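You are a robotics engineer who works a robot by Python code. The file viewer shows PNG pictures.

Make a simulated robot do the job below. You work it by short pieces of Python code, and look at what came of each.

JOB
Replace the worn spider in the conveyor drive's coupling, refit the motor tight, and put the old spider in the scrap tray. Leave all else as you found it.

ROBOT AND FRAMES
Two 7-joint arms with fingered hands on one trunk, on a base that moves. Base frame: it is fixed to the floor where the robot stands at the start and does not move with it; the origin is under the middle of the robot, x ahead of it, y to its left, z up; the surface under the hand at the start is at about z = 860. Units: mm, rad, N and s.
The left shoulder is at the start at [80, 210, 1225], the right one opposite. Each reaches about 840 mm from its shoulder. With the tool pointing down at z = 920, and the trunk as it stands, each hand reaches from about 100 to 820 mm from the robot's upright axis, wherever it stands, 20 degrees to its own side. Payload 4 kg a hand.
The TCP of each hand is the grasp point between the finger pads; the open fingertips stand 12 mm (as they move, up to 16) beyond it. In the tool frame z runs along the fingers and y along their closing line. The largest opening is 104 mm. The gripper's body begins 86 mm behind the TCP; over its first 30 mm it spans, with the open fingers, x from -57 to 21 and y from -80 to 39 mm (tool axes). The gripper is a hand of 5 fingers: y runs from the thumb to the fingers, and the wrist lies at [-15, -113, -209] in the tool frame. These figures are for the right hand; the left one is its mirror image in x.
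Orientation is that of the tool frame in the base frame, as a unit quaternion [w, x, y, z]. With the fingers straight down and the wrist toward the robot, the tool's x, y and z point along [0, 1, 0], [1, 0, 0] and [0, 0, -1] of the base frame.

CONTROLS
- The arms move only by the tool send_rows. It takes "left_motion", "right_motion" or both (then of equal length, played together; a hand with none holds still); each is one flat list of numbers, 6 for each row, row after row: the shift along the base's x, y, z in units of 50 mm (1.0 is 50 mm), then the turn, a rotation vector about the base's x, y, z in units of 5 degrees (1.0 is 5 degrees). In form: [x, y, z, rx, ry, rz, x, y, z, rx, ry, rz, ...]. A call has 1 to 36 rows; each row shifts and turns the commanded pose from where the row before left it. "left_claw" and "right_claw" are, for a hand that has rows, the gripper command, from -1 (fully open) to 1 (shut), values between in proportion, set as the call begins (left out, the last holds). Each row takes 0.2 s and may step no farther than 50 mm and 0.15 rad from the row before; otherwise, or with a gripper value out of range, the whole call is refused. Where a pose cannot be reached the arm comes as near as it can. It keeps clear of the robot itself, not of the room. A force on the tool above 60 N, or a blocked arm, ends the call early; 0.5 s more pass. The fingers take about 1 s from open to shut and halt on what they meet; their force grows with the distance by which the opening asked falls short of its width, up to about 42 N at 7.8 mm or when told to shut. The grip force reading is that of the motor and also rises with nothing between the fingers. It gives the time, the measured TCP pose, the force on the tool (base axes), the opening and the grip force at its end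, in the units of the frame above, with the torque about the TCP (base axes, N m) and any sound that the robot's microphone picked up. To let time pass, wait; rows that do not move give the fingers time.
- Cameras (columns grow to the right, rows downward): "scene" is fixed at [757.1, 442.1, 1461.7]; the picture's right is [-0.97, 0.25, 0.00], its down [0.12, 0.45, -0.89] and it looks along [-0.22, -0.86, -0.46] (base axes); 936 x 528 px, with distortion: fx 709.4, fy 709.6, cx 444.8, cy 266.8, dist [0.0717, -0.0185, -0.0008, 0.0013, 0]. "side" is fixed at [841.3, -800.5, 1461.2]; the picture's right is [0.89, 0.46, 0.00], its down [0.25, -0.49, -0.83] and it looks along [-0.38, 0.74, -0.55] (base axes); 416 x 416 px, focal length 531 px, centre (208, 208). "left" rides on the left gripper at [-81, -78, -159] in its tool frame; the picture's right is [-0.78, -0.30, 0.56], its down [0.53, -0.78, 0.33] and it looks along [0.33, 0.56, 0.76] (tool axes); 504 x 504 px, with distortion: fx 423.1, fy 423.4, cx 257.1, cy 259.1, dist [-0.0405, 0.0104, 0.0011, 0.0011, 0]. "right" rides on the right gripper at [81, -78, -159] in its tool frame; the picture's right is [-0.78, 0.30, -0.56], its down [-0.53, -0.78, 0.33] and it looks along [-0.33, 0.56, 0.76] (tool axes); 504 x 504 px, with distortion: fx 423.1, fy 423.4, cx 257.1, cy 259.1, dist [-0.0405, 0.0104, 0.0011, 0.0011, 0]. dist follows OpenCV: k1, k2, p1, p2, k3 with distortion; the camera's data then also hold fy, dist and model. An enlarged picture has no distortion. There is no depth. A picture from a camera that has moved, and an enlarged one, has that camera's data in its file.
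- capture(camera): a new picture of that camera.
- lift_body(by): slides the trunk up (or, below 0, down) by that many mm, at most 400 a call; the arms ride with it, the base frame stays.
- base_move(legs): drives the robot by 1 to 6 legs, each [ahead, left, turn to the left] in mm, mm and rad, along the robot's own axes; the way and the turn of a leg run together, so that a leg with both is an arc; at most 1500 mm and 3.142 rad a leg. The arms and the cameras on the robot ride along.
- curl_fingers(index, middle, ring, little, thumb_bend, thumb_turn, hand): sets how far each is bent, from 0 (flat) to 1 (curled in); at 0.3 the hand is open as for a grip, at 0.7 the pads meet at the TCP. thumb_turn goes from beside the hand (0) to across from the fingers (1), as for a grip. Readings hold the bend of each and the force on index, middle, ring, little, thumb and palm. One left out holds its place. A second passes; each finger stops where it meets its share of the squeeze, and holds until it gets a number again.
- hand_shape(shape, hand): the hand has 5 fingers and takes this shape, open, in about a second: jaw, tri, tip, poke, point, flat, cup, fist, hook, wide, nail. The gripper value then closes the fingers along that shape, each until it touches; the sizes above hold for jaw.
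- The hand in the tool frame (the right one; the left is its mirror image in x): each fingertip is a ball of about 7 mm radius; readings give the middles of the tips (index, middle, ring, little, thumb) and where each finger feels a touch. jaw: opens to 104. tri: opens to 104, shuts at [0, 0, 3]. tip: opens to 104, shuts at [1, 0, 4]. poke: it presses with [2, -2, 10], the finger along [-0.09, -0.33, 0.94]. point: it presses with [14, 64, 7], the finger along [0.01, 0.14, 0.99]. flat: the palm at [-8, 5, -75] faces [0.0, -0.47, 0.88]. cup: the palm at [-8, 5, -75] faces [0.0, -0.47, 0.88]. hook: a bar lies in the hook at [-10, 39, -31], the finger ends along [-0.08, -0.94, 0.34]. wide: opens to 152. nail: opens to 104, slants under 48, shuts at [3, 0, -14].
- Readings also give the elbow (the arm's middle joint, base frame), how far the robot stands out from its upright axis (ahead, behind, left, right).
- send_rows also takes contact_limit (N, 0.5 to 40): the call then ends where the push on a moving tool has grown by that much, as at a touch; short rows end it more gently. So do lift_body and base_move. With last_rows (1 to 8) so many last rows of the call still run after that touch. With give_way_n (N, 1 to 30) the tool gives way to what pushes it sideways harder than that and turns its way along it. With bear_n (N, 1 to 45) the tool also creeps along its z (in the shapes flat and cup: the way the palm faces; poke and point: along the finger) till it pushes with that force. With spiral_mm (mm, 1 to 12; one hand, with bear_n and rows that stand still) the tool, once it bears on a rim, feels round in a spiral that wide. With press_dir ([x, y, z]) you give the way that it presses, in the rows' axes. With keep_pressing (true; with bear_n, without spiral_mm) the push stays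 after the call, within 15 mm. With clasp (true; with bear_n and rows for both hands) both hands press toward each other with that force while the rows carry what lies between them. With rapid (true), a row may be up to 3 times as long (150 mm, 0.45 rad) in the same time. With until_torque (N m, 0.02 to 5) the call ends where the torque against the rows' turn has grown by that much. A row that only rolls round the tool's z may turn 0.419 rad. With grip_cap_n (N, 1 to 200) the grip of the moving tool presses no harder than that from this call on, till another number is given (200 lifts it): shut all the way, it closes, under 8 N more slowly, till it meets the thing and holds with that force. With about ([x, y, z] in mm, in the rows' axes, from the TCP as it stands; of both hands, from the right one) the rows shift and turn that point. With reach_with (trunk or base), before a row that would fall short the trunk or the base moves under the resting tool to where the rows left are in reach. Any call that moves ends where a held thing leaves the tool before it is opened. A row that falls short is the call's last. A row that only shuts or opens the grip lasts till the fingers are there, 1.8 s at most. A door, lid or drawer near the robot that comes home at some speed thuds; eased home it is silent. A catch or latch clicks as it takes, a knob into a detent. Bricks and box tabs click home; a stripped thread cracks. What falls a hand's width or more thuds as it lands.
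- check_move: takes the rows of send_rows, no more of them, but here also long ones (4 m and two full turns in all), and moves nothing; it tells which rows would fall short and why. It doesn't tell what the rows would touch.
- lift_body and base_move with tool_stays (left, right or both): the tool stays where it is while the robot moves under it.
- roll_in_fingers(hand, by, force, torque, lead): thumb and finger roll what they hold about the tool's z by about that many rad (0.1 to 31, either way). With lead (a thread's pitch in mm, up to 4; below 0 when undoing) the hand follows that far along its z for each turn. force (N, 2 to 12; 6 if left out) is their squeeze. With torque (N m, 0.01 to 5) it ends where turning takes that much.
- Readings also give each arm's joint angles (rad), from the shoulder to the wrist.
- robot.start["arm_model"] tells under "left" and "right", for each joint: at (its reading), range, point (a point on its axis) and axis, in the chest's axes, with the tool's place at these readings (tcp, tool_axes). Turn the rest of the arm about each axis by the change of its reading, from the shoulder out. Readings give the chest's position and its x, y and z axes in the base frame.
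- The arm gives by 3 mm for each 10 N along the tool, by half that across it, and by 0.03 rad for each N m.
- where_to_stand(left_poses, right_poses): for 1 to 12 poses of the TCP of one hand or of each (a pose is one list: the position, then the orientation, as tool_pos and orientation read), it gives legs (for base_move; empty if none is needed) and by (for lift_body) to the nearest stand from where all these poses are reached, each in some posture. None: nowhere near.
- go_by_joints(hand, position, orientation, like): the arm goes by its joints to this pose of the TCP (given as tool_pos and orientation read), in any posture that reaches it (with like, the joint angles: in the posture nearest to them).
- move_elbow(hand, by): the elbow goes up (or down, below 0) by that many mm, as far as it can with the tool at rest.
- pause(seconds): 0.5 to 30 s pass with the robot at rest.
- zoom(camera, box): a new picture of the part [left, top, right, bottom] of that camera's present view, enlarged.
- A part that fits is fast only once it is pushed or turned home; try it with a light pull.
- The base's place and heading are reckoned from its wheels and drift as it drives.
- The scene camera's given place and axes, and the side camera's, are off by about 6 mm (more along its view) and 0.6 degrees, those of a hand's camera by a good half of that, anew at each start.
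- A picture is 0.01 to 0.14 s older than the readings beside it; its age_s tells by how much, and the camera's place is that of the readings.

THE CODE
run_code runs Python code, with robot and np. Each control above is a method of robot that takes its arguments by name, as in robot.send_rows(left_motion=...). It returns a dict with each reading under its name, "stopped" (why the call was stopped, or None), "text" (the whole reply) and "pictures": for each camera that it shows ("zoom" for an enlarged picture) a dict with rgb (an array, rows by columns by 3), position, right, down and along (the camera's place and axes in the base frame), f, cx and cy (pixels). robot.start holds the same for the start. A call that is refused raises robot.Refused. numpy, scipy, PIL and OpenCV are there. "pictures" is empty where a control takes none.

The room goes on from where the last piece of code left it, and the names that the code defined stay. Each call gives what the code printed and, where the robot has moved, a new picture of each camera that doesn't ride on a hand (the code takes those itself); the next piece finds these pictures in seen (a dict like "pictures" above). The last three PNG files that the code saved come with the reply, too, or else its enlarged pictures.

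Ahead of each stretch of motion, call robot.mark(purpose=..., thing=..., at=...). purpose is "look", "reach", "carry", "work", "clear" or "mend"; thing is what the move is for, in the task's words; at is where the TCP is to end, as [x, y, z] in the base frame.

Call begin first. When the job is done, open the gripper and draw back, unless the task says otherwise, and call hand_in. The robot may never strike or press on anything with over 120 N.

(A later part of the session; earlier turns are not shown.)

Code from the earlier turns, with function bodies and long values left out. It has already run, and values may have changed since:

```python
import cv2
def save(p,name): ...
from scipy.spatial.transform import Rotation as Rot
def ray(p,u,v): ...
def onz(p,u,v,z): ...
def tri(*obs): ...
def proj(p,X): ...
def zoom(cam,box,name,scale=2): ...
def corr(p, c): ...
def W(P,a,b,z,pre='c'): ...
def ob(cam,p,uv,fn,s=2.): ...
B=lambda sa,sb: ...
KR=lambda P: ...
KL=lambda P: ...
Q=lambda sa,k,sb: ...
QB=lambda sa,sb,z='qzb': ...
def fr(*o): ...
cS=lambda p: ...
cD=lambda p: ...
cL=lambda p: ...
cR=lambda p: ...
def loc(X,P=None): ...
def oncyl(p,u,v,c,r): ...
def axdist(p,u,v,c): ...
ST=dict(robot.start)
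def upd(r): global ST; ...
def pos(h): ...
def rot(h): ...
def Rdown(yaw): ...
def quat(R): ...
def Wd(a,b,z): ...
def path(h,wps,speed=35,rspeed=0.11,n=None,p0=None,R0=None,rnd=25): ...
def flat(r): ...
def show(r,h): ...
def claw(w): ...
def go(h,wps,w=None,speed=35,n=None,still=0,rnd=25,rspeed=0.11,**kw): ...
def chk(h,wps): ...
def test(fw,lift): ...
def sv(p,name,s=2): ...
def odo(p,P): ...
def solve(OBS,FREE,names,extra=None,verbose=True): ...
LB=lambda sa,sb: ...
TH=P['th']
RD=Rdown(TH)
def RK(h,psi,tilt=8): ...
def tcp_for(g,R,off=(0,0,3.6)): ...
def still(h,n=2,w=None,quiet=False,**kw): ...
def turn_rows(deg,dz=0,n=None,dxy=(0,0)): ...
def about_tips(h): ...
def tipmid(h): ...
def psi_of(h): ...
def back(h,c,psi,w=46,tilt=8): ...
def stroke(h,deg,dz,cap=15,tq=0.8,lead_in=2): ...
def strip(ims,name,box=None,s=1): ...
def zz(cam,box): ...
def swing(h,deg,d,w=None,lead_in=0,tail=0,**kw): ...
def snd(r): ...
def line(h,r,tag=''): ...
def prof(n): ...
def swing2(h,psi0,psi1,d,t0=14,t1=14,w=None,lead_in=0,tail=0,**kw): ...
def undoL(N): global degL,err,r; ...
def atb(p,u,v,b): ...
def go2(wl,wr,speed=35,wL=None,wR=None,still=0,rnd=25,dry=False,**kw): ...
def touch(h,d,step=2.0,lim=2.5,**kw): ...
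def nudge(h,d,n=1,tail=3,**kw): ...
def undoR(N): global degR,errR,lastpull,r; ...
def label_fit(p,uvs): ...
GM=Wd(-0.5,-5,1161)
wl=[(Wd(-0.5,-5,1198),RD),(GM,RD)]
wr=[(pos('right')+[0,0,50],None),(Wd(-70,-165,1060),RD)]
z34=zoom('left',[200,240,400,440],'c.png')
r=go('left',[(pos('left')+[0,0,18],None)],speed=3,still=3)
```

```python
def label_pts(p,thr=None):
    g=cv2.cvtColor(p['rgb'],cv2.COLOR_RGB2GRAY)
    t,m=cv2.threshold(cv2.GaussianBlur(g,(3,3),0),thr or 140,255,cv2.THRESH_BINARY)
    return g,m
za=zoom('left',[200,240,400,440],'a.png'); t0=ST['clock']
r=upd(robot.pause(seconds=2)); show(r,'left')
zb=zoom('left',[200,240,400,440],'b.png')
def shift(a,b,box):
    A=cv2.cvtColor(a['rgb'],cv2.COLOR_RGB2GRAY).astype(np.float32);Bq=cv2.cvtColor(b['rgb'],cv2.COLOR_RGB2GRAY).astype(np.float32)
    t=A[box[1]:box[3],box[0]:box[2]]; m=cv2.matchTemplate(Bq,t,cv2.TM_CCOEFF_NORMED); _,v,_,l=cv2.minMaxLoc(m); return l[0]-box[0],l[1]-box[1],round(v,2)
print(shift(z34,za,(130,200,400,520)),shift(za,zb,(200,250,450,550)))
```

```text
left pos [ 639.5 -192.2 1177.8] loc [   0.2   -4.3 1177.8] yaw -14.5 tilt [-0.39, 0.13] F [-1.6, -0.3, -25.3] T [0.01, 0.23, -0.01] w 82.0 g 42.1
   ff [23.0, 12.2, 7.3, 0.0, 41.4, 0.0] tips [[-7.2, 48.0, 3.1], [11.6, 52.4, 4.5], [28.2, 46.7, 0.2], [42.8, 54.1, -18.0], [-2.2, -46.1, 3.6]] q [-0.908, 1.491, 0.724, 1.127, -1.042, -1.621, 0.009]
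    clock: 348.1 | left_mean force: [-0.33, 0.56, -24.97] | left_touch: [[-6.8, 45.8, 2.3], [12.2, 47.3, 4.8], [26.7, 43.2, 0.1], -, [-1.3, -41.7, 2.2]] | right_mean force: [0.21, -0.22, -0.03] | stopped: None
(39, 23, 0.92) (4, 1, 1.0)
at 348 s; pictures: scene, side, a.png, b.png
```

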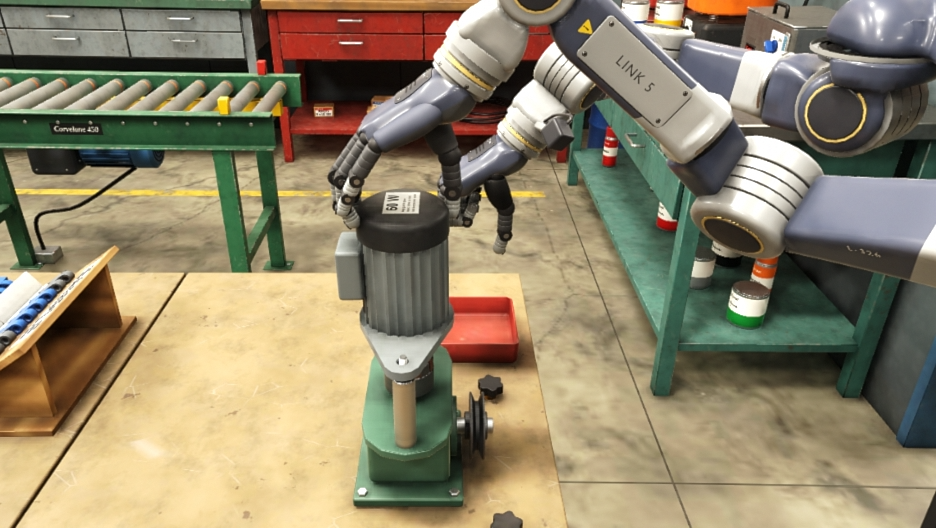

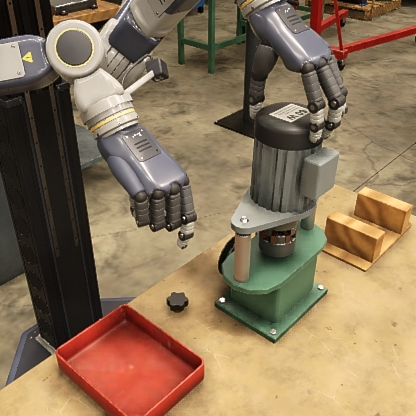

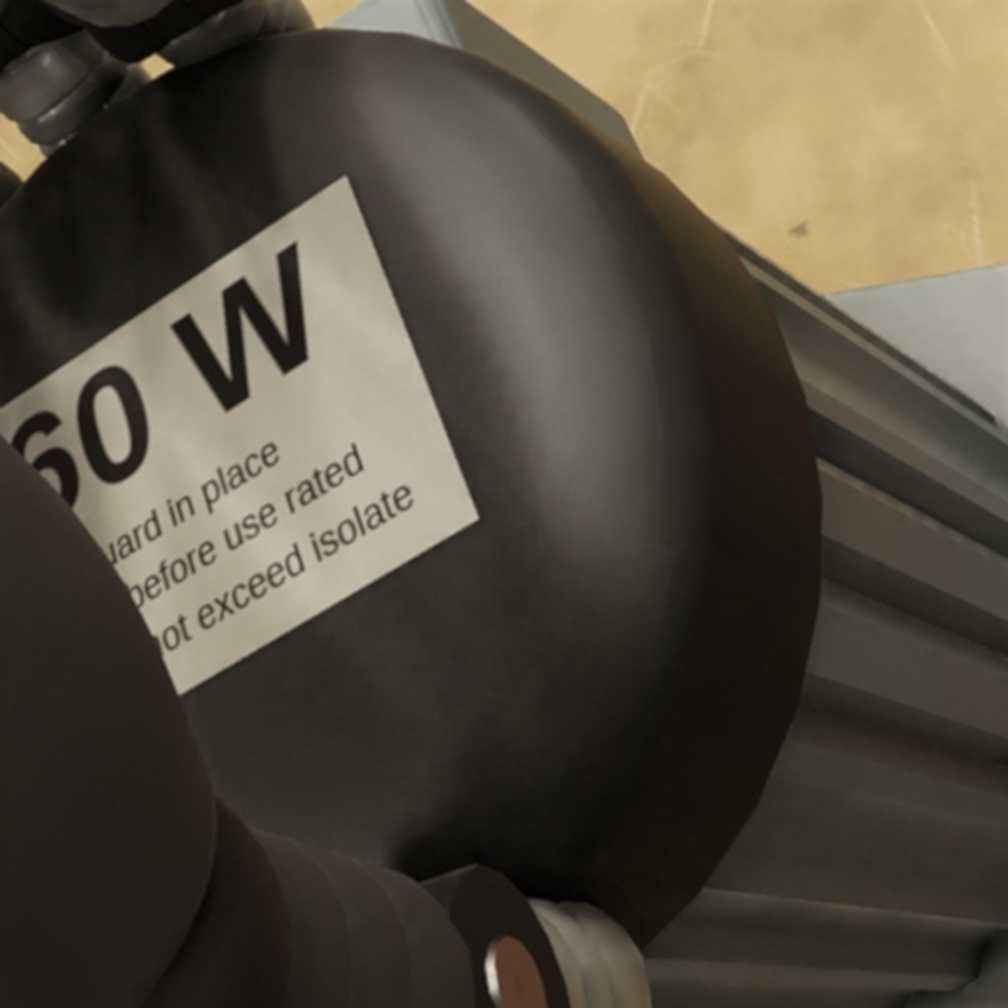

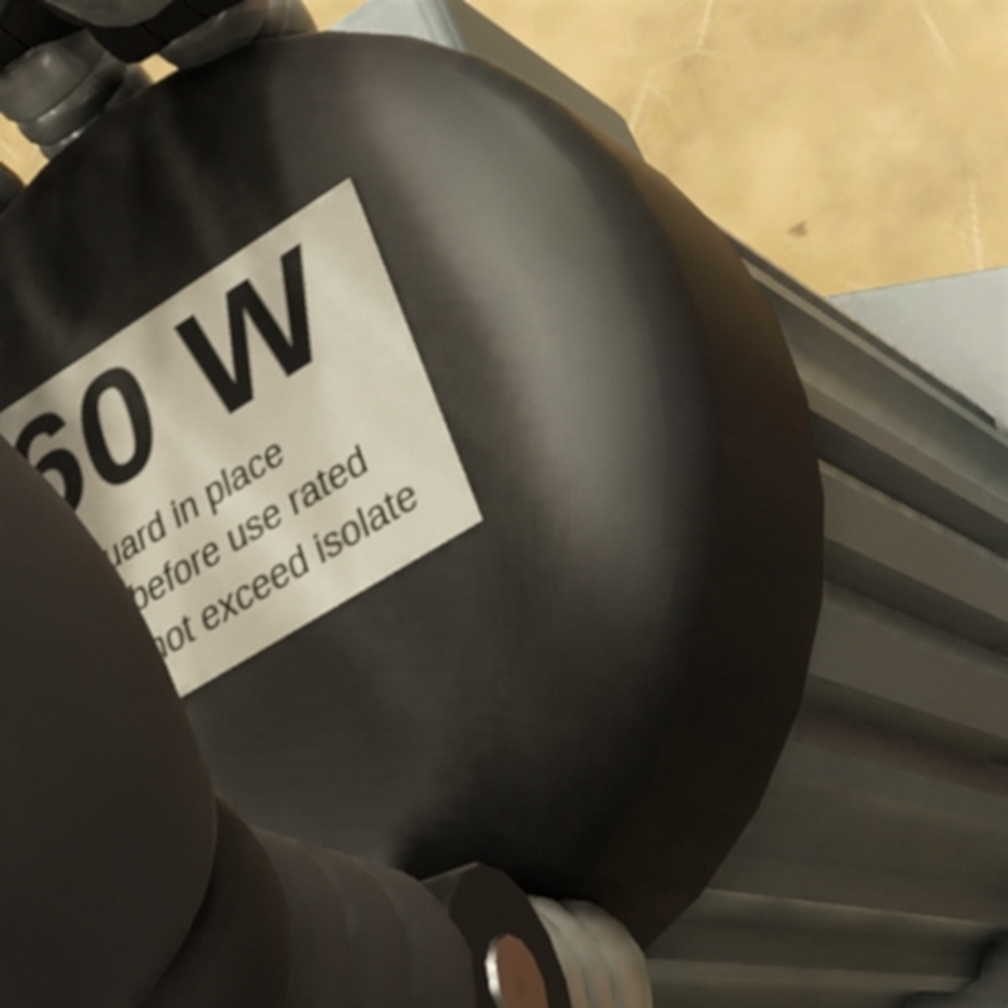

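```python
def shift2(a,b,box):
    A=cv2.cvtColor(a['rgb'],cv2.COLOR_RGB2GRAY).astype(np.float32);Bq=cv2.cvtColor(b['rgb'],cv2.COLOR_RGB2GRAY).astype(np.float32)
    t=A[box[1]:box[3],box[0]:box[2]]; m=cv2.matchTemplate(Bq,t,cv2.TM_CCOEFF_NORMED); _,v,_,l=cv2.minMaxLoc(m)
    x,y=l; sx=.5*(m[y,x-1]-m[y,x+1])/(m[y,x-1]-2*m[y,x]+m[y,x+1]); sy=.5*(m[y-1,x]-m[y+1,x])/(m[y-1,x]-2*m[y,x]+m[y+1,x])
    return round(float(x+sx-box[0]),1),round(float(y+sy-box[1]),1)
print('0-2s',shift2(za,zb,(200,250,450,550)))
for i in range(2):
    r=upd(robot.pause(seconds=1)); zc=zoom('left',[200,240,400,440],'b.png'); print(ST['clock'],pos('left'),r['left_mean force'],shift2(za,zc,(200,250,450,550)),ST['left_finger forces'])
z32=zoom('scene',[320,160,490,280],'a.png',1)
```

```text
0-2s (3.7, 1.5)
349.1 [ 639.5 -192.2 1177.8] [-0.38, 0.81, -25.39] (5.5, 2.1) [22.3, 12.4, 7.3, 0.0, 41.2, 0.1]
350.1 [ 639.6 -192.1 1177.8] [-0.19, 0.74, -25.27] (7.1, 3.2) [22.7, 12.3, 6.8, 0.0, 41.0, 0.1]
at 350 s; pictures: scene, side, b.png, a.png
```

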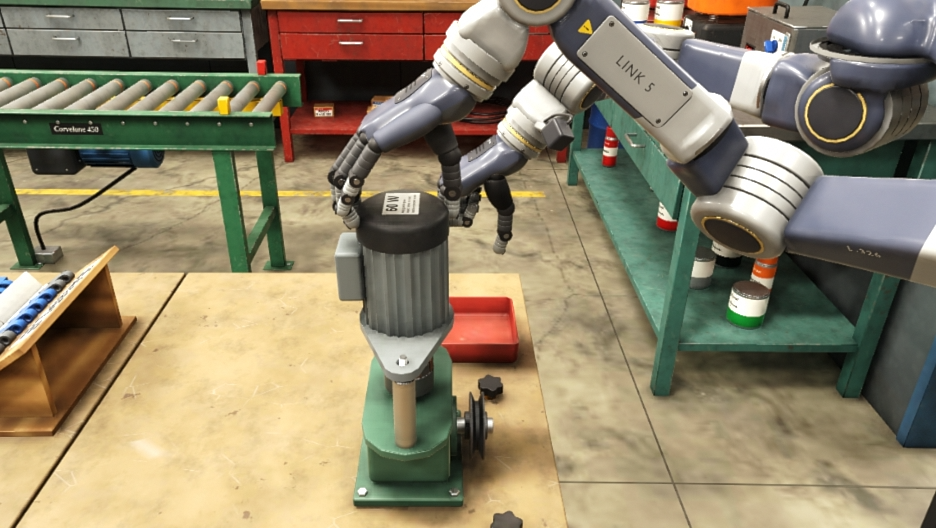

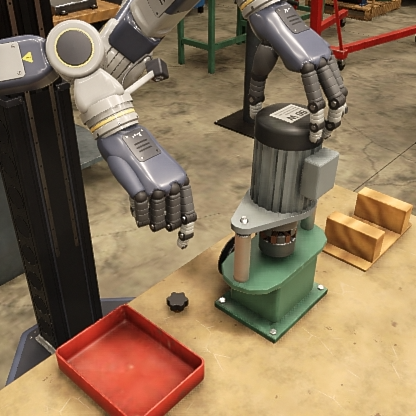

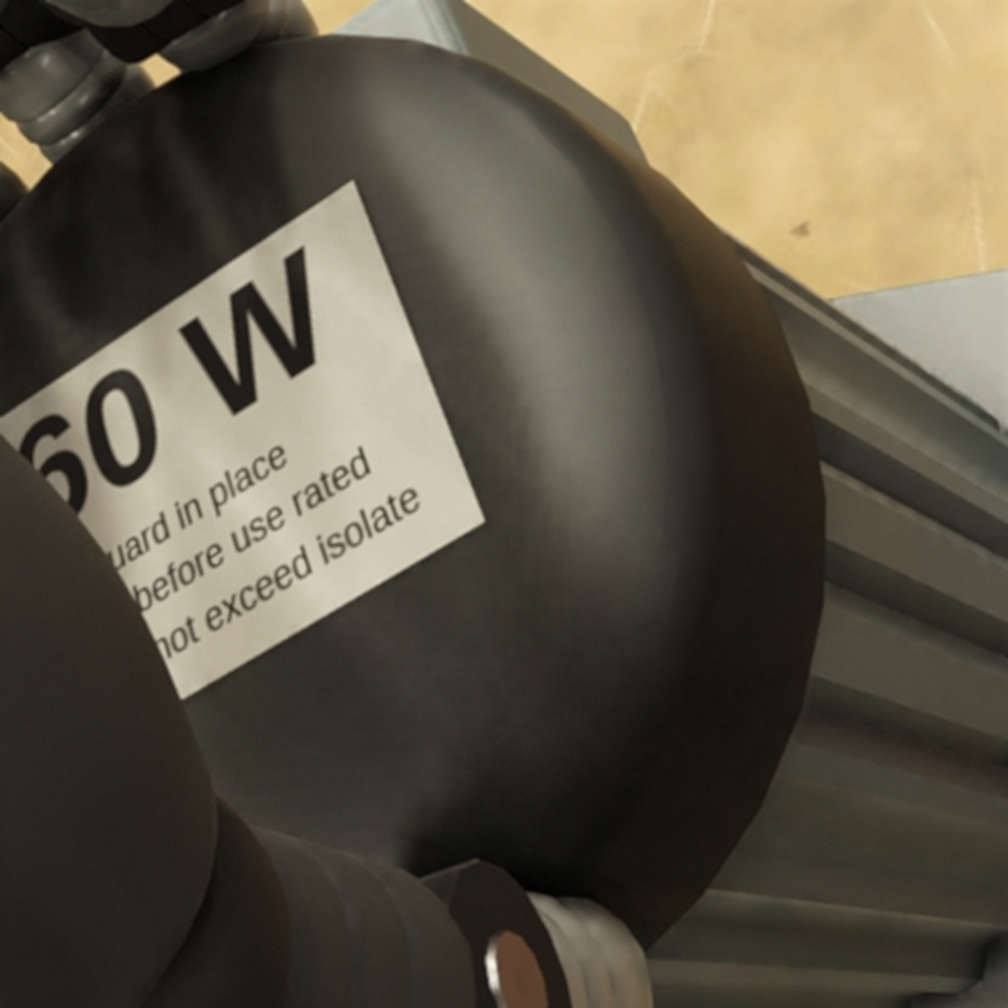

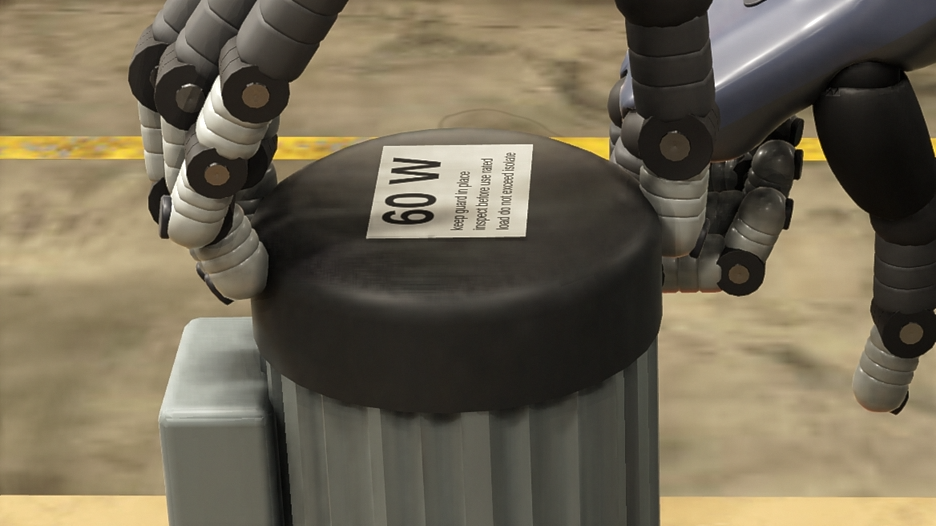

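```python
r=go('left',[(pos('left')+[0,0,10],None)],n=2)
zd=zoom('left',[200,240,400,440],'b.png'); print(ST['clock'],shift2(zc,zd,(200,250,450,550)))
z35=zoom('side',[215,185,335,305],'a.png')
```

```text
left pos [ 637.7 -192.5 1201.4] loc [  -1.5   -5.  1201.4] yaw -14.4 tilt [0.62, -0.24] F [0.7, 0.6, 0.0] T [-0.02, -0.01, 0.05] w 16.2 g 0.0
   ff [0.1, 0.0, 0.1, 0.0, 0.1, 0.1] tips [[-6.4, 15.4, 3.4], [12.0, 18.5, 4.3], [26.7, 26.9, 0.3], [42.8, 54.1, -18.0], [0.6, -12.1, 2.8]] q [-0.894, 1.536, 0.702, 1.094, -1.047, -1.635, 0.019]
    clock: 351.4 | left joints allow a turn about the tool's z of: [1.745, -1.047] | stopped in row 2 (left hand): the held thing left the tool; the commanded pose is now the measured one | stopped: stopped in row 2 (left hand): the held thing left the tool; the commanded pose is now the measured one
351.4 (179.1, 90.0)
at 352 s; pictures: scene, side, b.png, a.png
```

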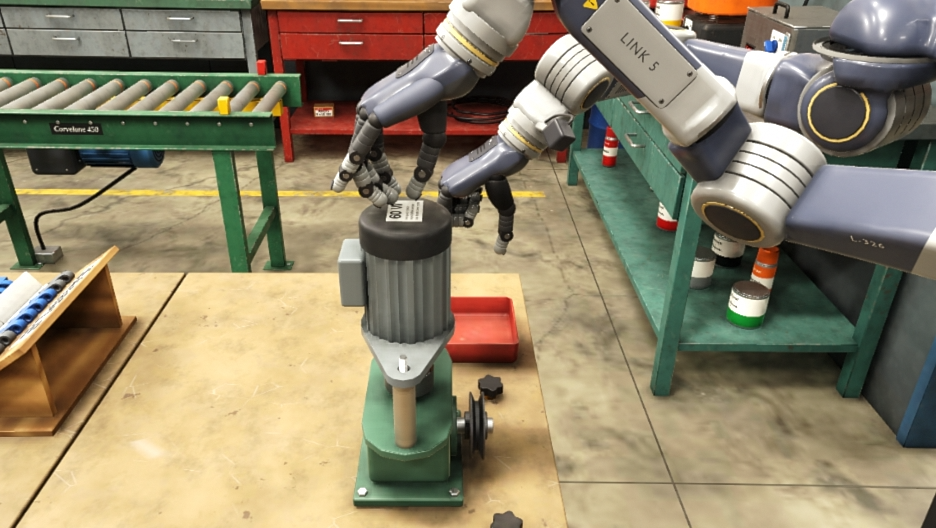

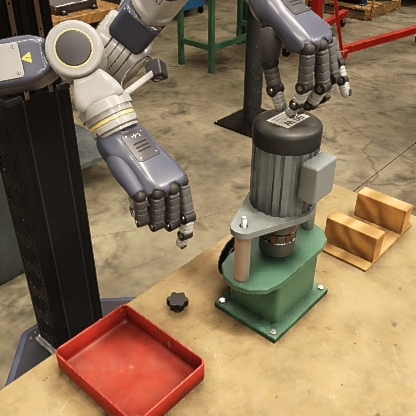

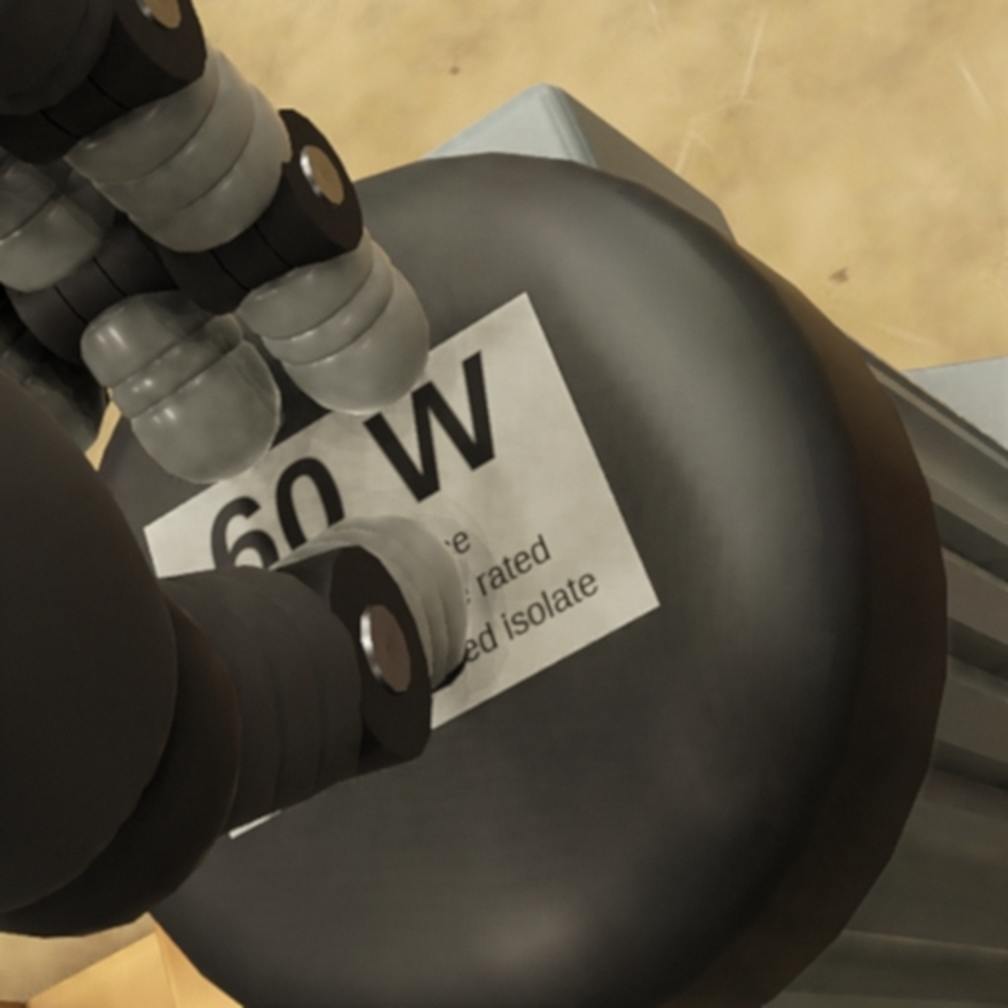

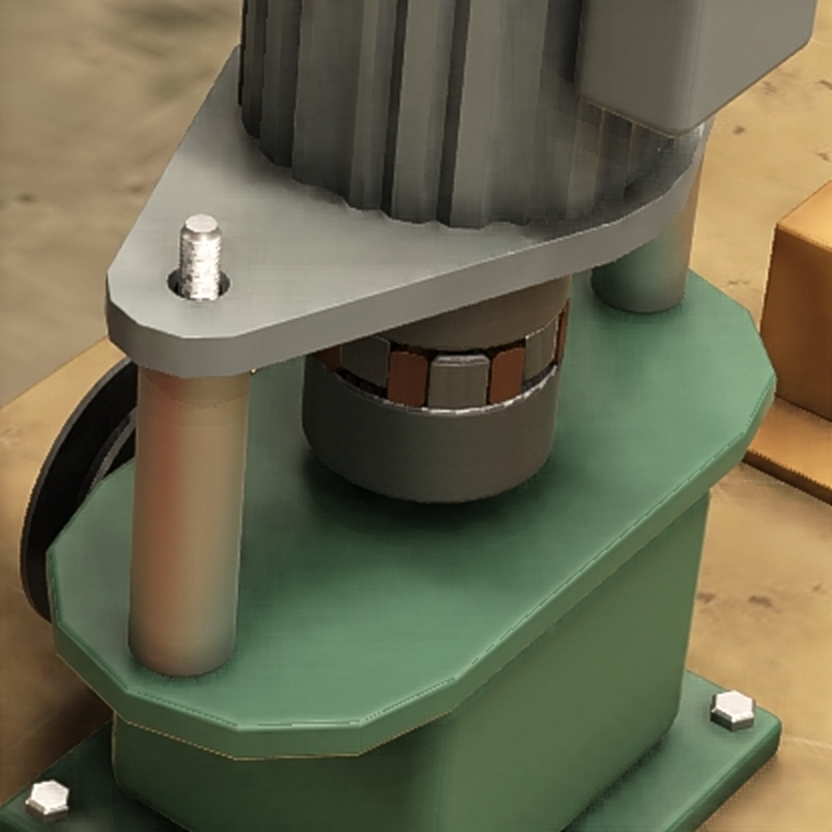

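```python
def Rside(d,pitch=0):
    a=TH+np.radians(d); z=np.array([np.cos(a),np.sin(a),0]); x=np.array([0,0,-1.]); y=np.cross(z,x)
    return Rot.from_matrix(np.stack([x,y,z],1))*Rot.from_euler('y',np.radians(pitch))
def sidepose(a,b,z,d,back=0,pitch=0,c=(3,-15)):
    R=Rside(d,pitch); R0=Rside(d); return (Wd(a,b,z)-R0.apply([0,c[0],c[1]+back]),R)
def rows_long(h,wps):
    ps=pos(h);R=rot(h);rows=[]
    for p,Q in wps:
        Q=Q or R; rows.append(np.r_[(np.array(p)-ps)/50,np.degrees((Q*R.inv()).as_rotvec())/5]); ps=np.array(p);R=Q
    return rows
print('box bottom',loc(atb(cD(z35),683,135,-25)))
for d in (-25,-12,0):
    wl=[(Wd(-60,40,1230),None),sidepose(0,0,1170,d,back=110),sidepose(0,0,1138,d,back=70),sidepose(0,0,1138,d),sidepose(0,0,1225,d),sidepose(30,262,1225,d),sidepose(30,262,1010,d),sidepose(30,262,1010,d,back=90)]
    rl=rows_long('left',wl); rr=np.zeros((len(rl),6)); rr[0,:3]=(Wd(-100,-310,1100)-pos('right'))/50
    print(d,robot.check_move(left_motion=flat(rl),right_motion=flat(rr))['text'].split('\n')[0])
```

```text
box bottom [  66.1  -25.  1088.4]
-25 every row is in reach
-12 every row is in reach
0 every row is in reach
at 352 s; pictures: scene, side
```

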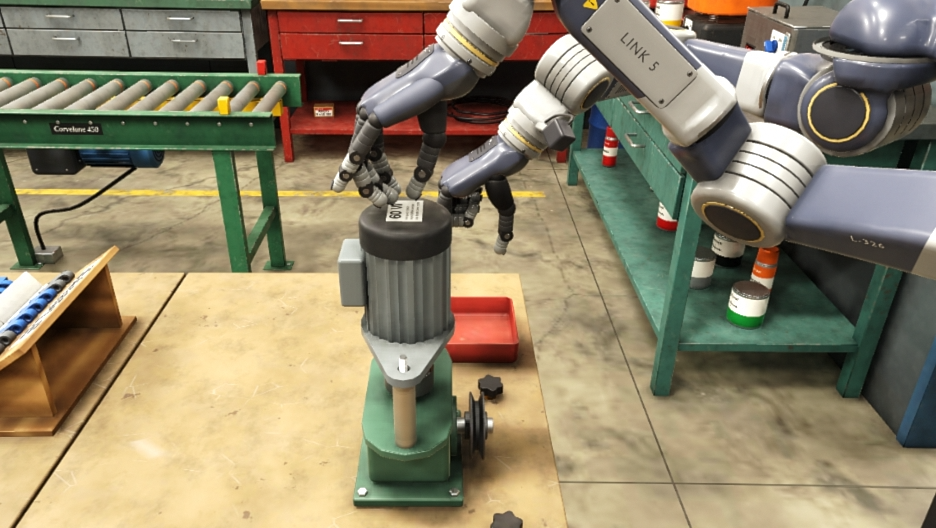

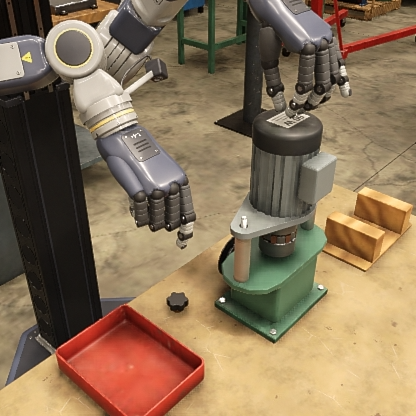

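```python
DD=-12; ZG=1137
robot.mark(purpose='mend',thing='motor',at=list(map(float,sidepose(-0.5,0,ZG,DD)[0])))
r=upd(robot.hand_shape(shape='wide',hand='left')); line('left',r); print(ST['left_fingertips'])
Rs=Rside(DD); Rmid=Rot.from_rotvec((Rs*rot('left').inv()).as_rotvec()*0.3)*rot('left')
wl=[(Wd(-85,15,1235),Rmid),sidepose(-0.5,0,1160,DD,back=125),sidepose(-0.5,0,ZG,DD,back=85)]
wr=[(Wd(-90,-270,1075),RD),(Wd(-90,-300,1075),RD)]
go2(wl,wr,dry=True)
```

```text
t 352.8 psi -0.1 tcp [ 639.4 -192.9 1201.4] mid [ 638.9 -195.9 1214.2] w 146.9 Fm [-0.3, 0.3, -0.1] Tz 0.0 ff 0.0 0.1  
[[-6.8, 81.5, -12.9], [11.1, 78.0, -9.6], [28.1, 79.2, -14.0], [44.9, 75.6, -35.4], [0.6, -80.8, -12.7]]
22 every row is in reach
left fingertips at the last pose, as now bent (base frame): [[599.0, -81.0, 1142.0], [601.0, -84.0, 1125.0], [597.0, -83.0, 1108.0], [577.0, -76.0, 1091.0], [528.0, -227.0, 1134.0]]
right fingertips at the last pose, as now bent (base frame): [[513.0, -466.0, 1072.0], [473.0, -464.0, 1123.0], [465.0, -479.0, 1132.0], [461.0, -489.0, 1138.0], [442.0, -447.0, 1073.0]]
at 353 s; pictures: scene, side
```

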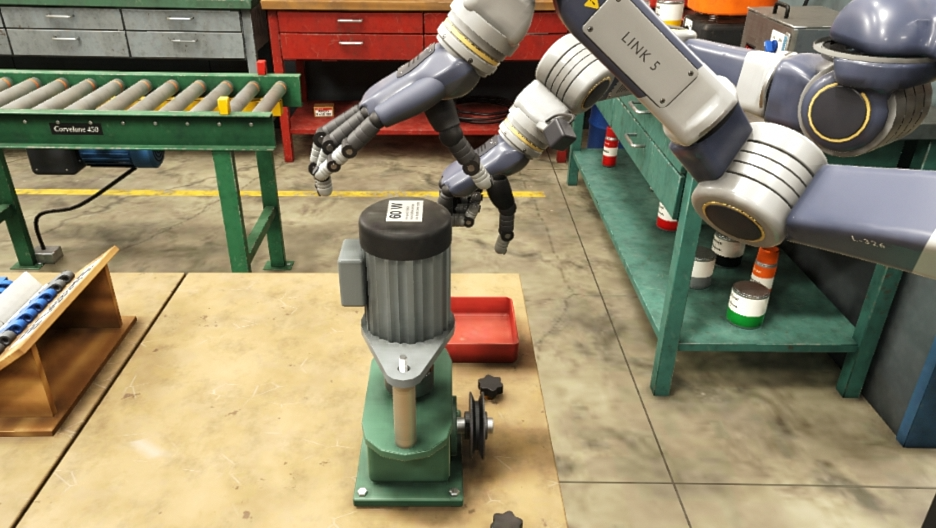

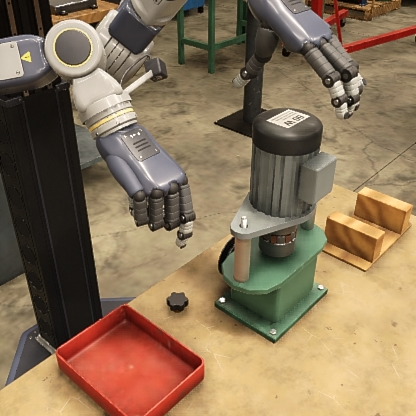

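```python
def hand_spheres(h):
    s=1 if h=='left' else -1
    t=np.array(ST[h+'_fingertips']); pts=[]
    for i,x in enumerate([-8,11,28,43]):
        m=np.array([s*x,28 if i<3 else 22,-80]); pip=np.array([s*x,max(t[i][1],45)+3,-48])
        for k in np.linspace(0,1,4): pts+= [(m+(pip-m)*k,11),(pip+(t[i]-pip)*k,9)]
    b=np.array([0,-36,-78.])
    for k in np.linspace(0,1,6): pts.append((b+(t[4]-b)*k,17-9*k))
    for x in (-5,20,42):
        for y,z in((5,-95),(-25,-108),(-55,-125)): pts.append((np.array([s*x,y,z]),20))
    pts+=[(np.array([s*15,-75,-160]),45),(np.array([s*15,-113,-209]),50),(np.array([-s*81,-78,-159]),25)]
    return pts
def clear_motor(h,rows,withmotor=True,p0=None,R0=None):
    p=pos(h) if p0 is None else np.array(p0);R=rot(h) if R0 is None else R0;out=[]
    for row in rows:
        p=p+row[:3]*50;R=Rot.from_rotvec(np.radians(row[3:]*5))*R; best=(1e9,)
        for c,rr in hand_spheres(h):
            q=loc(p+R.apply(c))
            def cyl(a,b,r,z0,z1):
                dr=np.hypot(q[0]-a,q[1]-b)-r; dz=max(z0-q[2],q[2]-z1); return np.hypot(max(dr,0),max(dz,0))+min(max(dr,dz),0)
            def box(lo,hi):
                d=np.maximum(np.array(lo)-q,q-np.array(hi)); return np.linalg.norm(np.maximum(d,0))+min(d.max(),0)
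            ds={'stud':min(cyl(0,85,4,1000,1070),cyl(0,-85,4,1000,1070)),'post':min(cyl(0,85,11,960,1046),cyl(0,-85,11,960,1046)),'plate':box([-46,-105,860],[46,105,965]),'pulley':box([-100,-33,880],[-46,33,960])}
            if withmotor: ds.update(motor=cyl(0,0,46,1045,1181),box=box([37,-25,1086],[66,25,1138]))
            for k,v in ds.items():
                if v-rr<best[0]: best=(v-rr,k)
        out.append((round(best[0]),best[1]))
    return out
cl=clear_motor('left',path('left',wl)); print(cl)
if min(c[0] for c in cl)>8:
    r=go2(wl,wr,wL=130*104/152,speed=35)
    p=robot.capture(camera='left')['pictures']['left']; sv(p,'a.png'); pl4=p
```

```text
[(34, 'motor'), (35, 'motor'), (41, 'motor'), (49, 'motor'), (57, 'motor'), (64, 'motor'), (67, 'motor'), (64, 'motor'), (61, 'motor'), (59, 'motor'), (58, 'motor'), (58, 'motor'), (59, 'motor'), (61, 'motor'), (65, 'motor'), (69, 'motor'), (74, 'motor'), (79, 'motor'), (84, 'motor'), (76, 'motor'), (61, 'motor'), (55, 'motor')]
left pos [ 576.  -159.7 1135.1] loc [ -69.4   11.5 1135.1] yaw 63.9 tilt [51.43, -25.25] F [-0.4, 0.1, -0.2] T [-0.02, 0.01, -0.01] w 129.6 g 0.1
   ff [0.1, 0.1, 0.1, 0.0, 0.0, 0.1] tips [[-5.5, 72.5, -4.6], [10.7, 71.8, -4.0], [27.1, 73.0, -8.3], [43.5, 68.3, -28.5], [-0.6, -73.3, -6.6]] q [-1.475, 0.574, 0.737, 1.627, -1.754, -1.124, 2.621]
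right pos [ 478.7 -456.6 1076.3] loc [ -90.3 -300.2 1076.3] yaw -14.4 tilt [0.0, 0.0] F [0.3, -0.1, -0.6] T [0.0, -0.01, 0.03] w 57.0 g 0.1
   ff [0.0, 0.0, 0.0, 0.0, 0.0, 0.0] tips [[-1.0, 36.5, 4.1], [-8.6, -2.5, -47.5], [-24.9, -6.7, -56.6], [-35.9, -8.4, -61.8], [-0.1, -36.4, 3.1]] q [1.29, 1.552, -1.34, 1.791, 1.288, -1.229, 0.518]
    clock: 357.7 | left joints allow a turn about the tool's z of: [1.745, -3.665] | right joints allow a turn about the tool's z of: [1.745, -2.443] | stopped: None
at 358 s; pictures: scene, side, a.png
```

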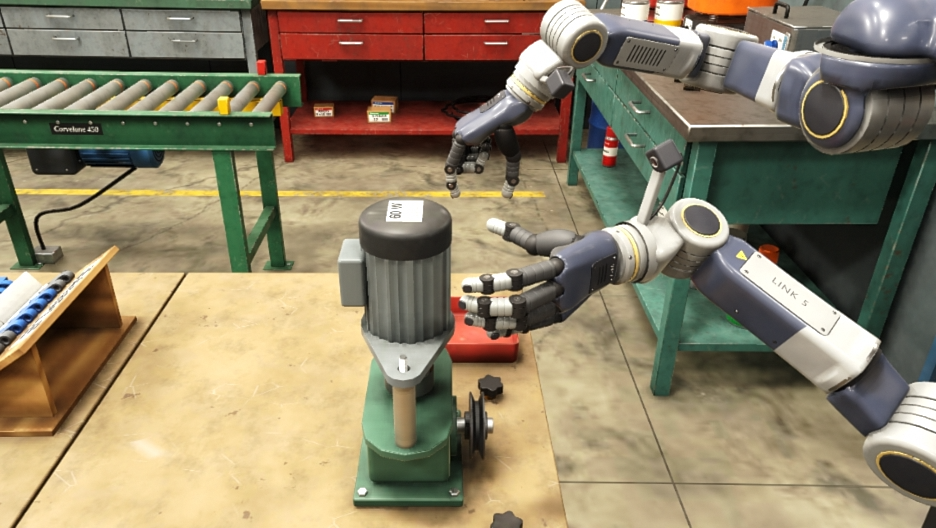

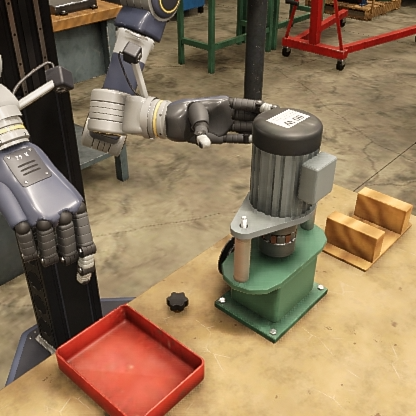

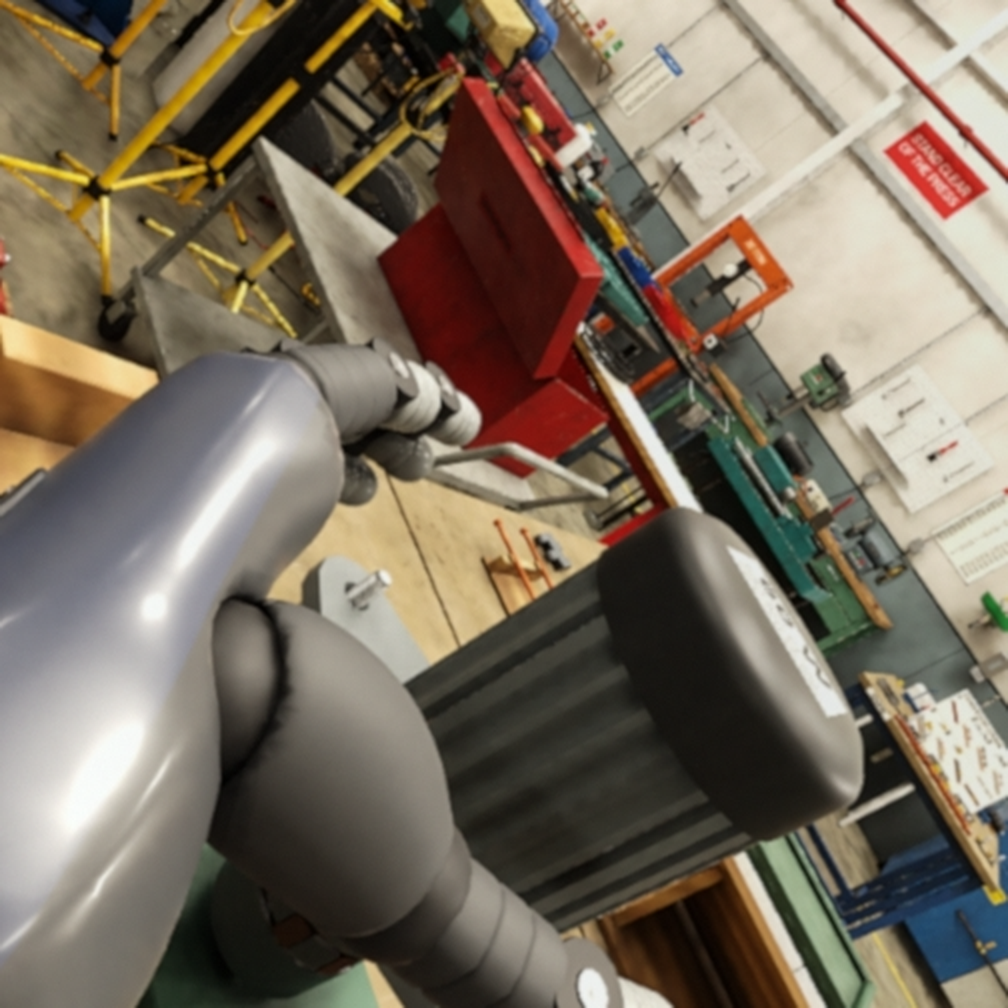

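```python
def toolframe(h,X): return rot(h).inv().apply(np.array(X)-pos(h))
MC=Wd(-0.5,0,ZG)
p1,_=sidepose(-0.5,0,ZG,DD,c=(4,-8))
print(clear_motor('left',path('left',[(p1,Rs)],speed=20)))
r=go('left',[(p1,Rs)],speed=20,w=122*104/152); print('motor in tool',toolframe('left',MC))
p2,_=sidepose(-0.5,0,ZG,DD,c=(4,-30))
r=touch('left',p2-pos('left'),step=3,lim=4); print('motor in tool',toolframe('left',MC))
z36=zoom('scene',[320,170,560,340],'a.png',1)
z37=zoom('side',[190,85,350,245],'b.png')
```

```text
[(42, 'motor'), (32, 'motor'), (21, 'motor'), (15, 'motor'), (13, 'motor'), (10, 'motor')]
left pos [ 645.4 -195.7 1136.5] loc [   6.8   -6.2 1136.5] yaw 63.8 tilt [51.42, -25.27] F [-0.1, -0.8, -0.5] T [0.04, 0.01, 0.0] w 121.9 g 0.0
   ff [0.0, 0.0, 0.0, 0.0, 0.1, 0.0] tips [[-6.3, 67.7, -2.9], [11.4, 68.4, -1.2], [26.1, 68.2, -4.7], [43.6, 65.9, -25.2], [0.0, -68.4, -4.1]] q [-1.25, 0.747, 0.7, 1.36, -1.815, -0.997, 2.707]
    clock: 359.1 | left joints allow a turn about the tool's z of: [4.014, -4.014] | stopped: None
motor in tool [-0.5  4.6 -8.4]
left pos [ 657.9 -197.  1137. ] loc [  19.2   -4.4 1137. ] yaw 63.9 tilt [51.46, -25.19] F [-1.8, 3.9, 0.4] T [0.16, 0.01, -0.07] w 122.1 g 0.0
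   ff [0.0, 0.1, 0.1, 4.5, 0.0, 0.0] tips [[-6.3, 67.7, -2.9], [11.4, 68.4, -1.2], [26.1, 68.2, -4.7], [42.9, 64.3, -24.0], [0.0, -68.4, -4.1]] q [-1.222, 0.782, 0.712, 1.314, -1.838, -0.972, 2.717]
    clock: 361.0 | left_touch: [-, -, -, [44.9, 34.9, -49.4], -] | left joints allow a turn about the tool's z of: [4.014, -4.189] | stopped in row 7 (left hand): the force on the tool changed by as much as was asked; the commanded pose now lies on the row's line, as far along as the tool got | stopped: stopped in row 7 (left hand): the force on the tool changed by as much as was asked; the commanded pose now lies on the row's line, as far along as the tool got
motor in tool [  0.1   0.3 -20.2]
at 361 s; pictures: scene, side, a.png, b.png
```

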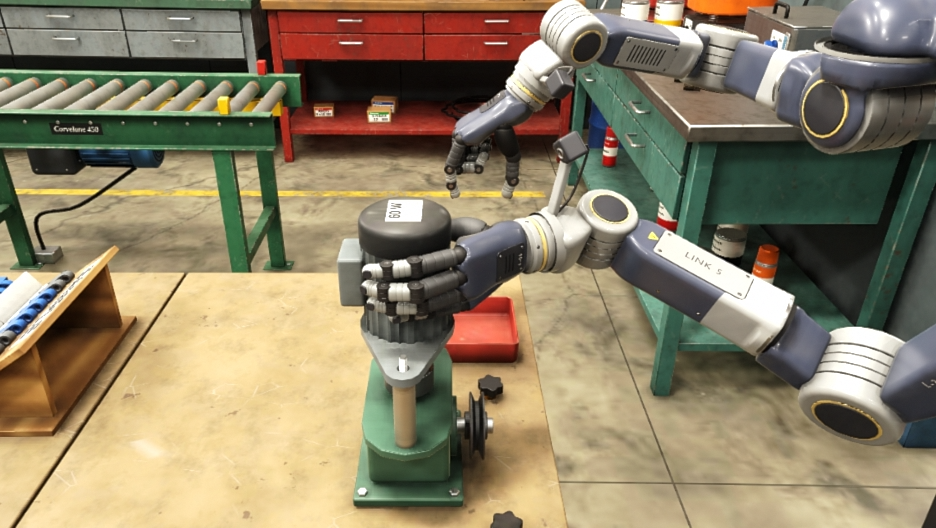

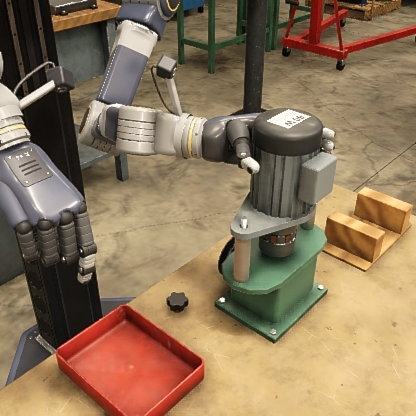

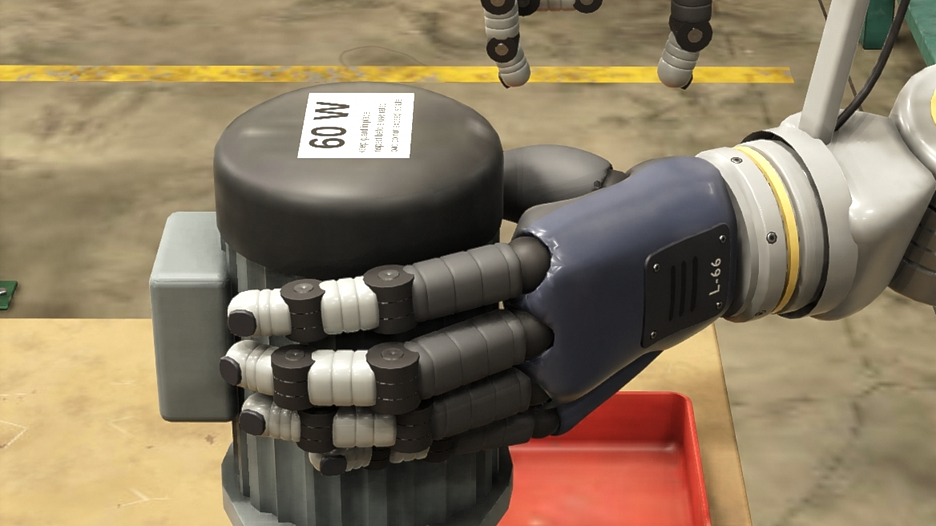

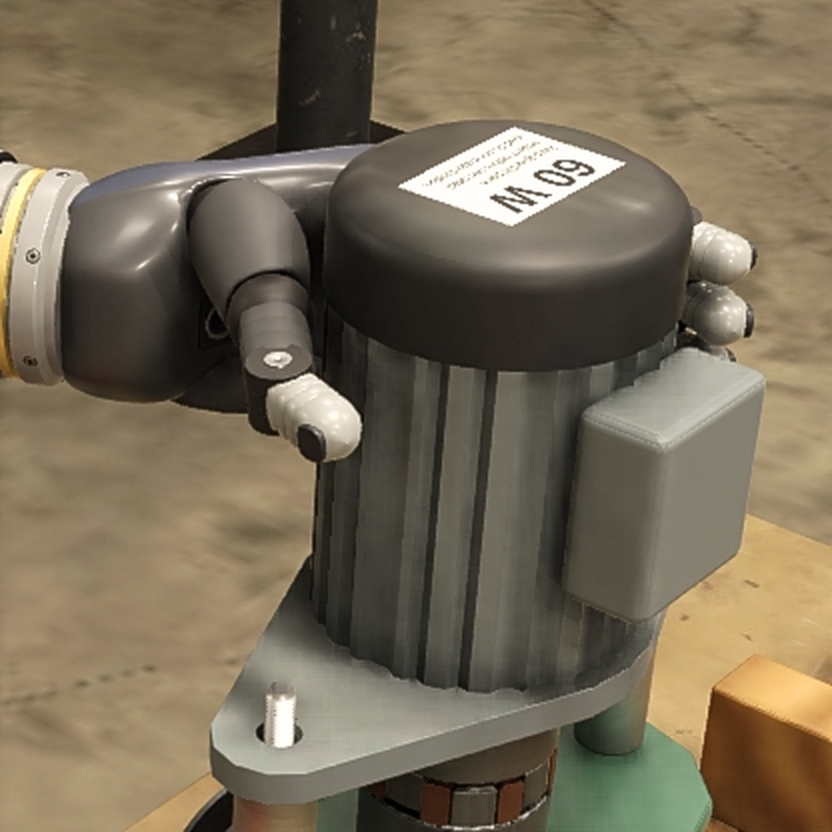

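```python
r=still('left',3,w=0,grip_cap_n=200); print('motor in tool',toolframe('left',MC))
z36=zoom('scene',[320,170,560,340],'a.png',1)
z37=zoom('side',[190,85,350,245],'b.png')
```

```text
left pos [ 658.4 -194.8 1138. ] loc [  19.1   -2.1 1138. ] yaw 64.0 tilt [51.5, -25.1] F [-0.3, 7.7, -0.5] T [0.28, 0.01, -0.13] w 103.2 g 5.4
   ff [1.0, 0.7, 0.0, 6.8, 0.0, 0.0] tips [[-6.5, 62.8, 1.1], [10.4, 45.9, 4.1], [27.2, 48.8, 0.4], [42.0, 58.1, -19.5], [0.3, -65.1, -1.0]] q [-1.222, 0.78, 0.712, 1.318, -1.838, -0.972, 2.712]
    clock: 362.5 | left_mean force: [-0.6, 7.29, -0.64] | left_touch: [[-9.4, 40.2, -39.0], [11.2, 41.0, 1.2], -, [43.8, 38.3, -40.2], -] | right_mean force: [0.31, 0.16, -0.16] | left joints allow a turn about the tool's z of: [4.014, -4.189] | stopped: None
motor in tool [  1.1  -1.9 -19.7]
at 363 s; pictures: scene, side, a.png, b.png
```

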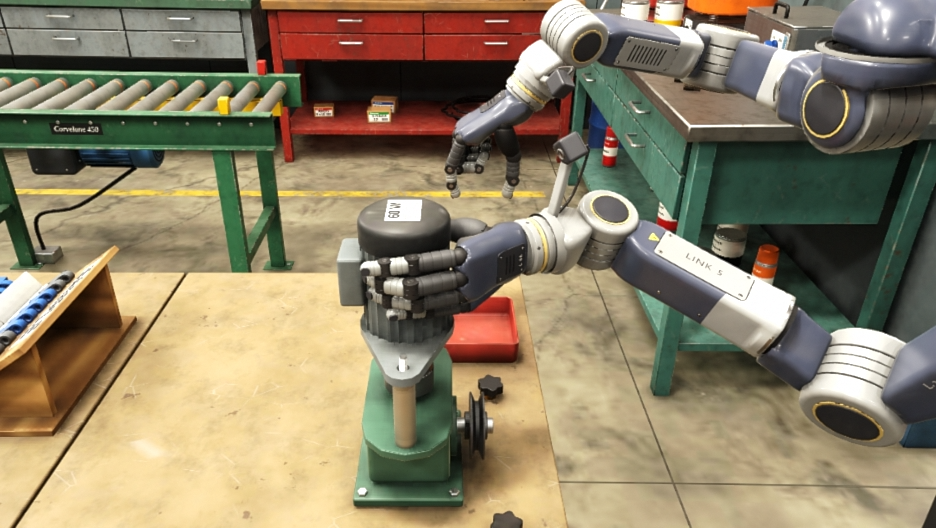

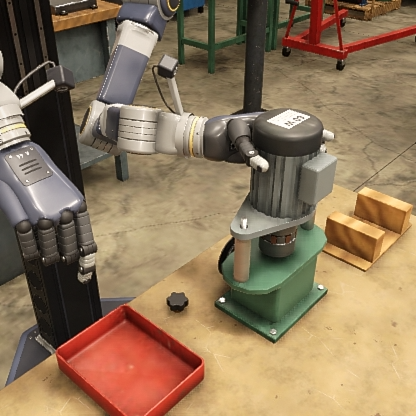

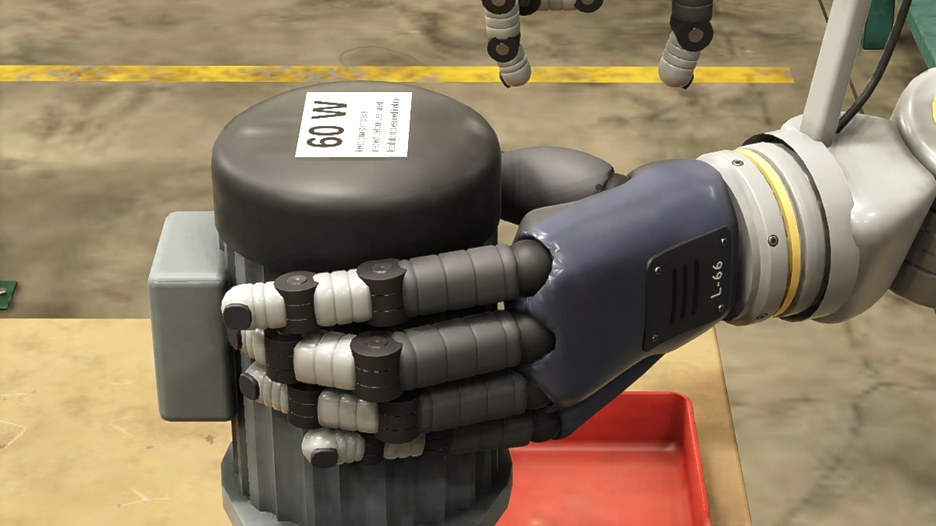

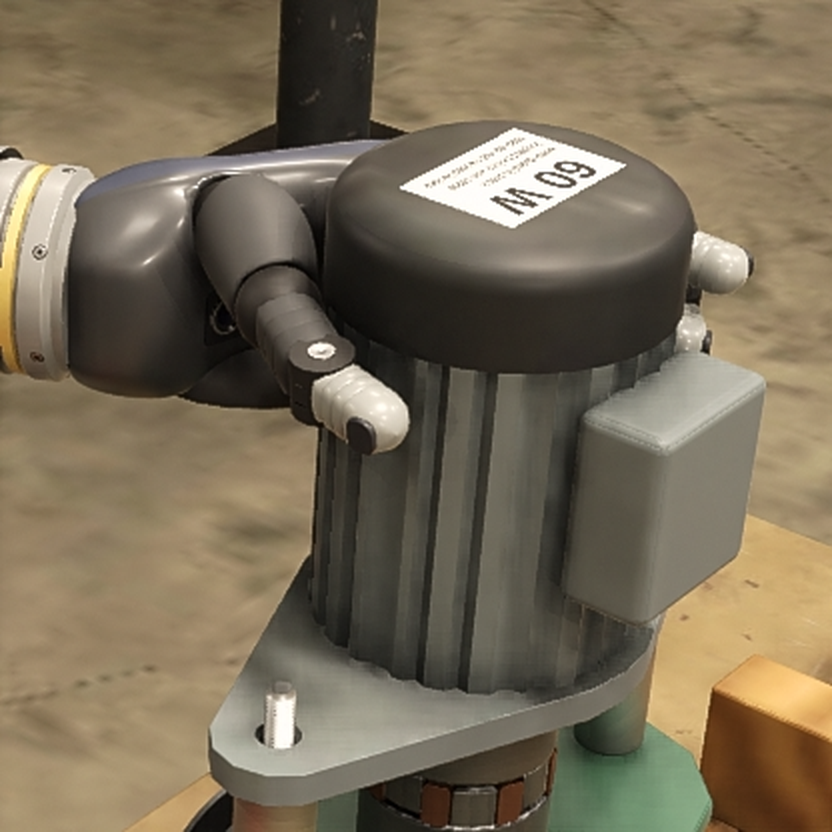

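```python
r=still('left',5,w=0); print('motor in tool',toolframe('left',MC), ST['left_bend'])
z36=zoom('scene',[320,170,560,340],'a.png',1)
z37=zoom('side',[190,85,350,245],'b.png')
```

```text
left pos [ 657.9 -194.8 1137.9] loc [  18.7   -2.3 1137.9] yaw 63.8 tilt [51.43, -25.26] F [-1.0, 9.1, 0.6] T [0.43, -0.07, -0.18] w 94.1 g 14.2
   ff [11.7, 8.2, 1.5, 12.4, 26.0, 0.0] tips [[-5.9, 51.7, 4.4], [10.3, 44.7, 4.9], [27.6, 46.7, -0.7], [43.7, 56.3, -18.6], [-1.1, -56.2, 3.3]] q [-1.222, 0.775, 0.71, 1.319, -1.841, -0.969, 2.712]
    clock: 364.4 | left_mean force: [-0.83, 9.03, -0.02] | left_touch: [[-8.8, 41.6, -37.5], [11.6, 40.4, 2.1], [27.0, 42.4, -1.5], [44.0, 39.6, -39.5], [-2.8, -41.0, -33.4]] | right_mean force: [-0.06, 0.25, 0.14] | left joints allow a turn about the tool's z of: [4.014, -4.189] | stopped: None
motor in tool [  0.9  -1.7 -19.2] [0.36, 0.41, 0.4, 0.3, 0.34, 0.97]
at 364 s; pictures: scene, side, a.png, b.png
```

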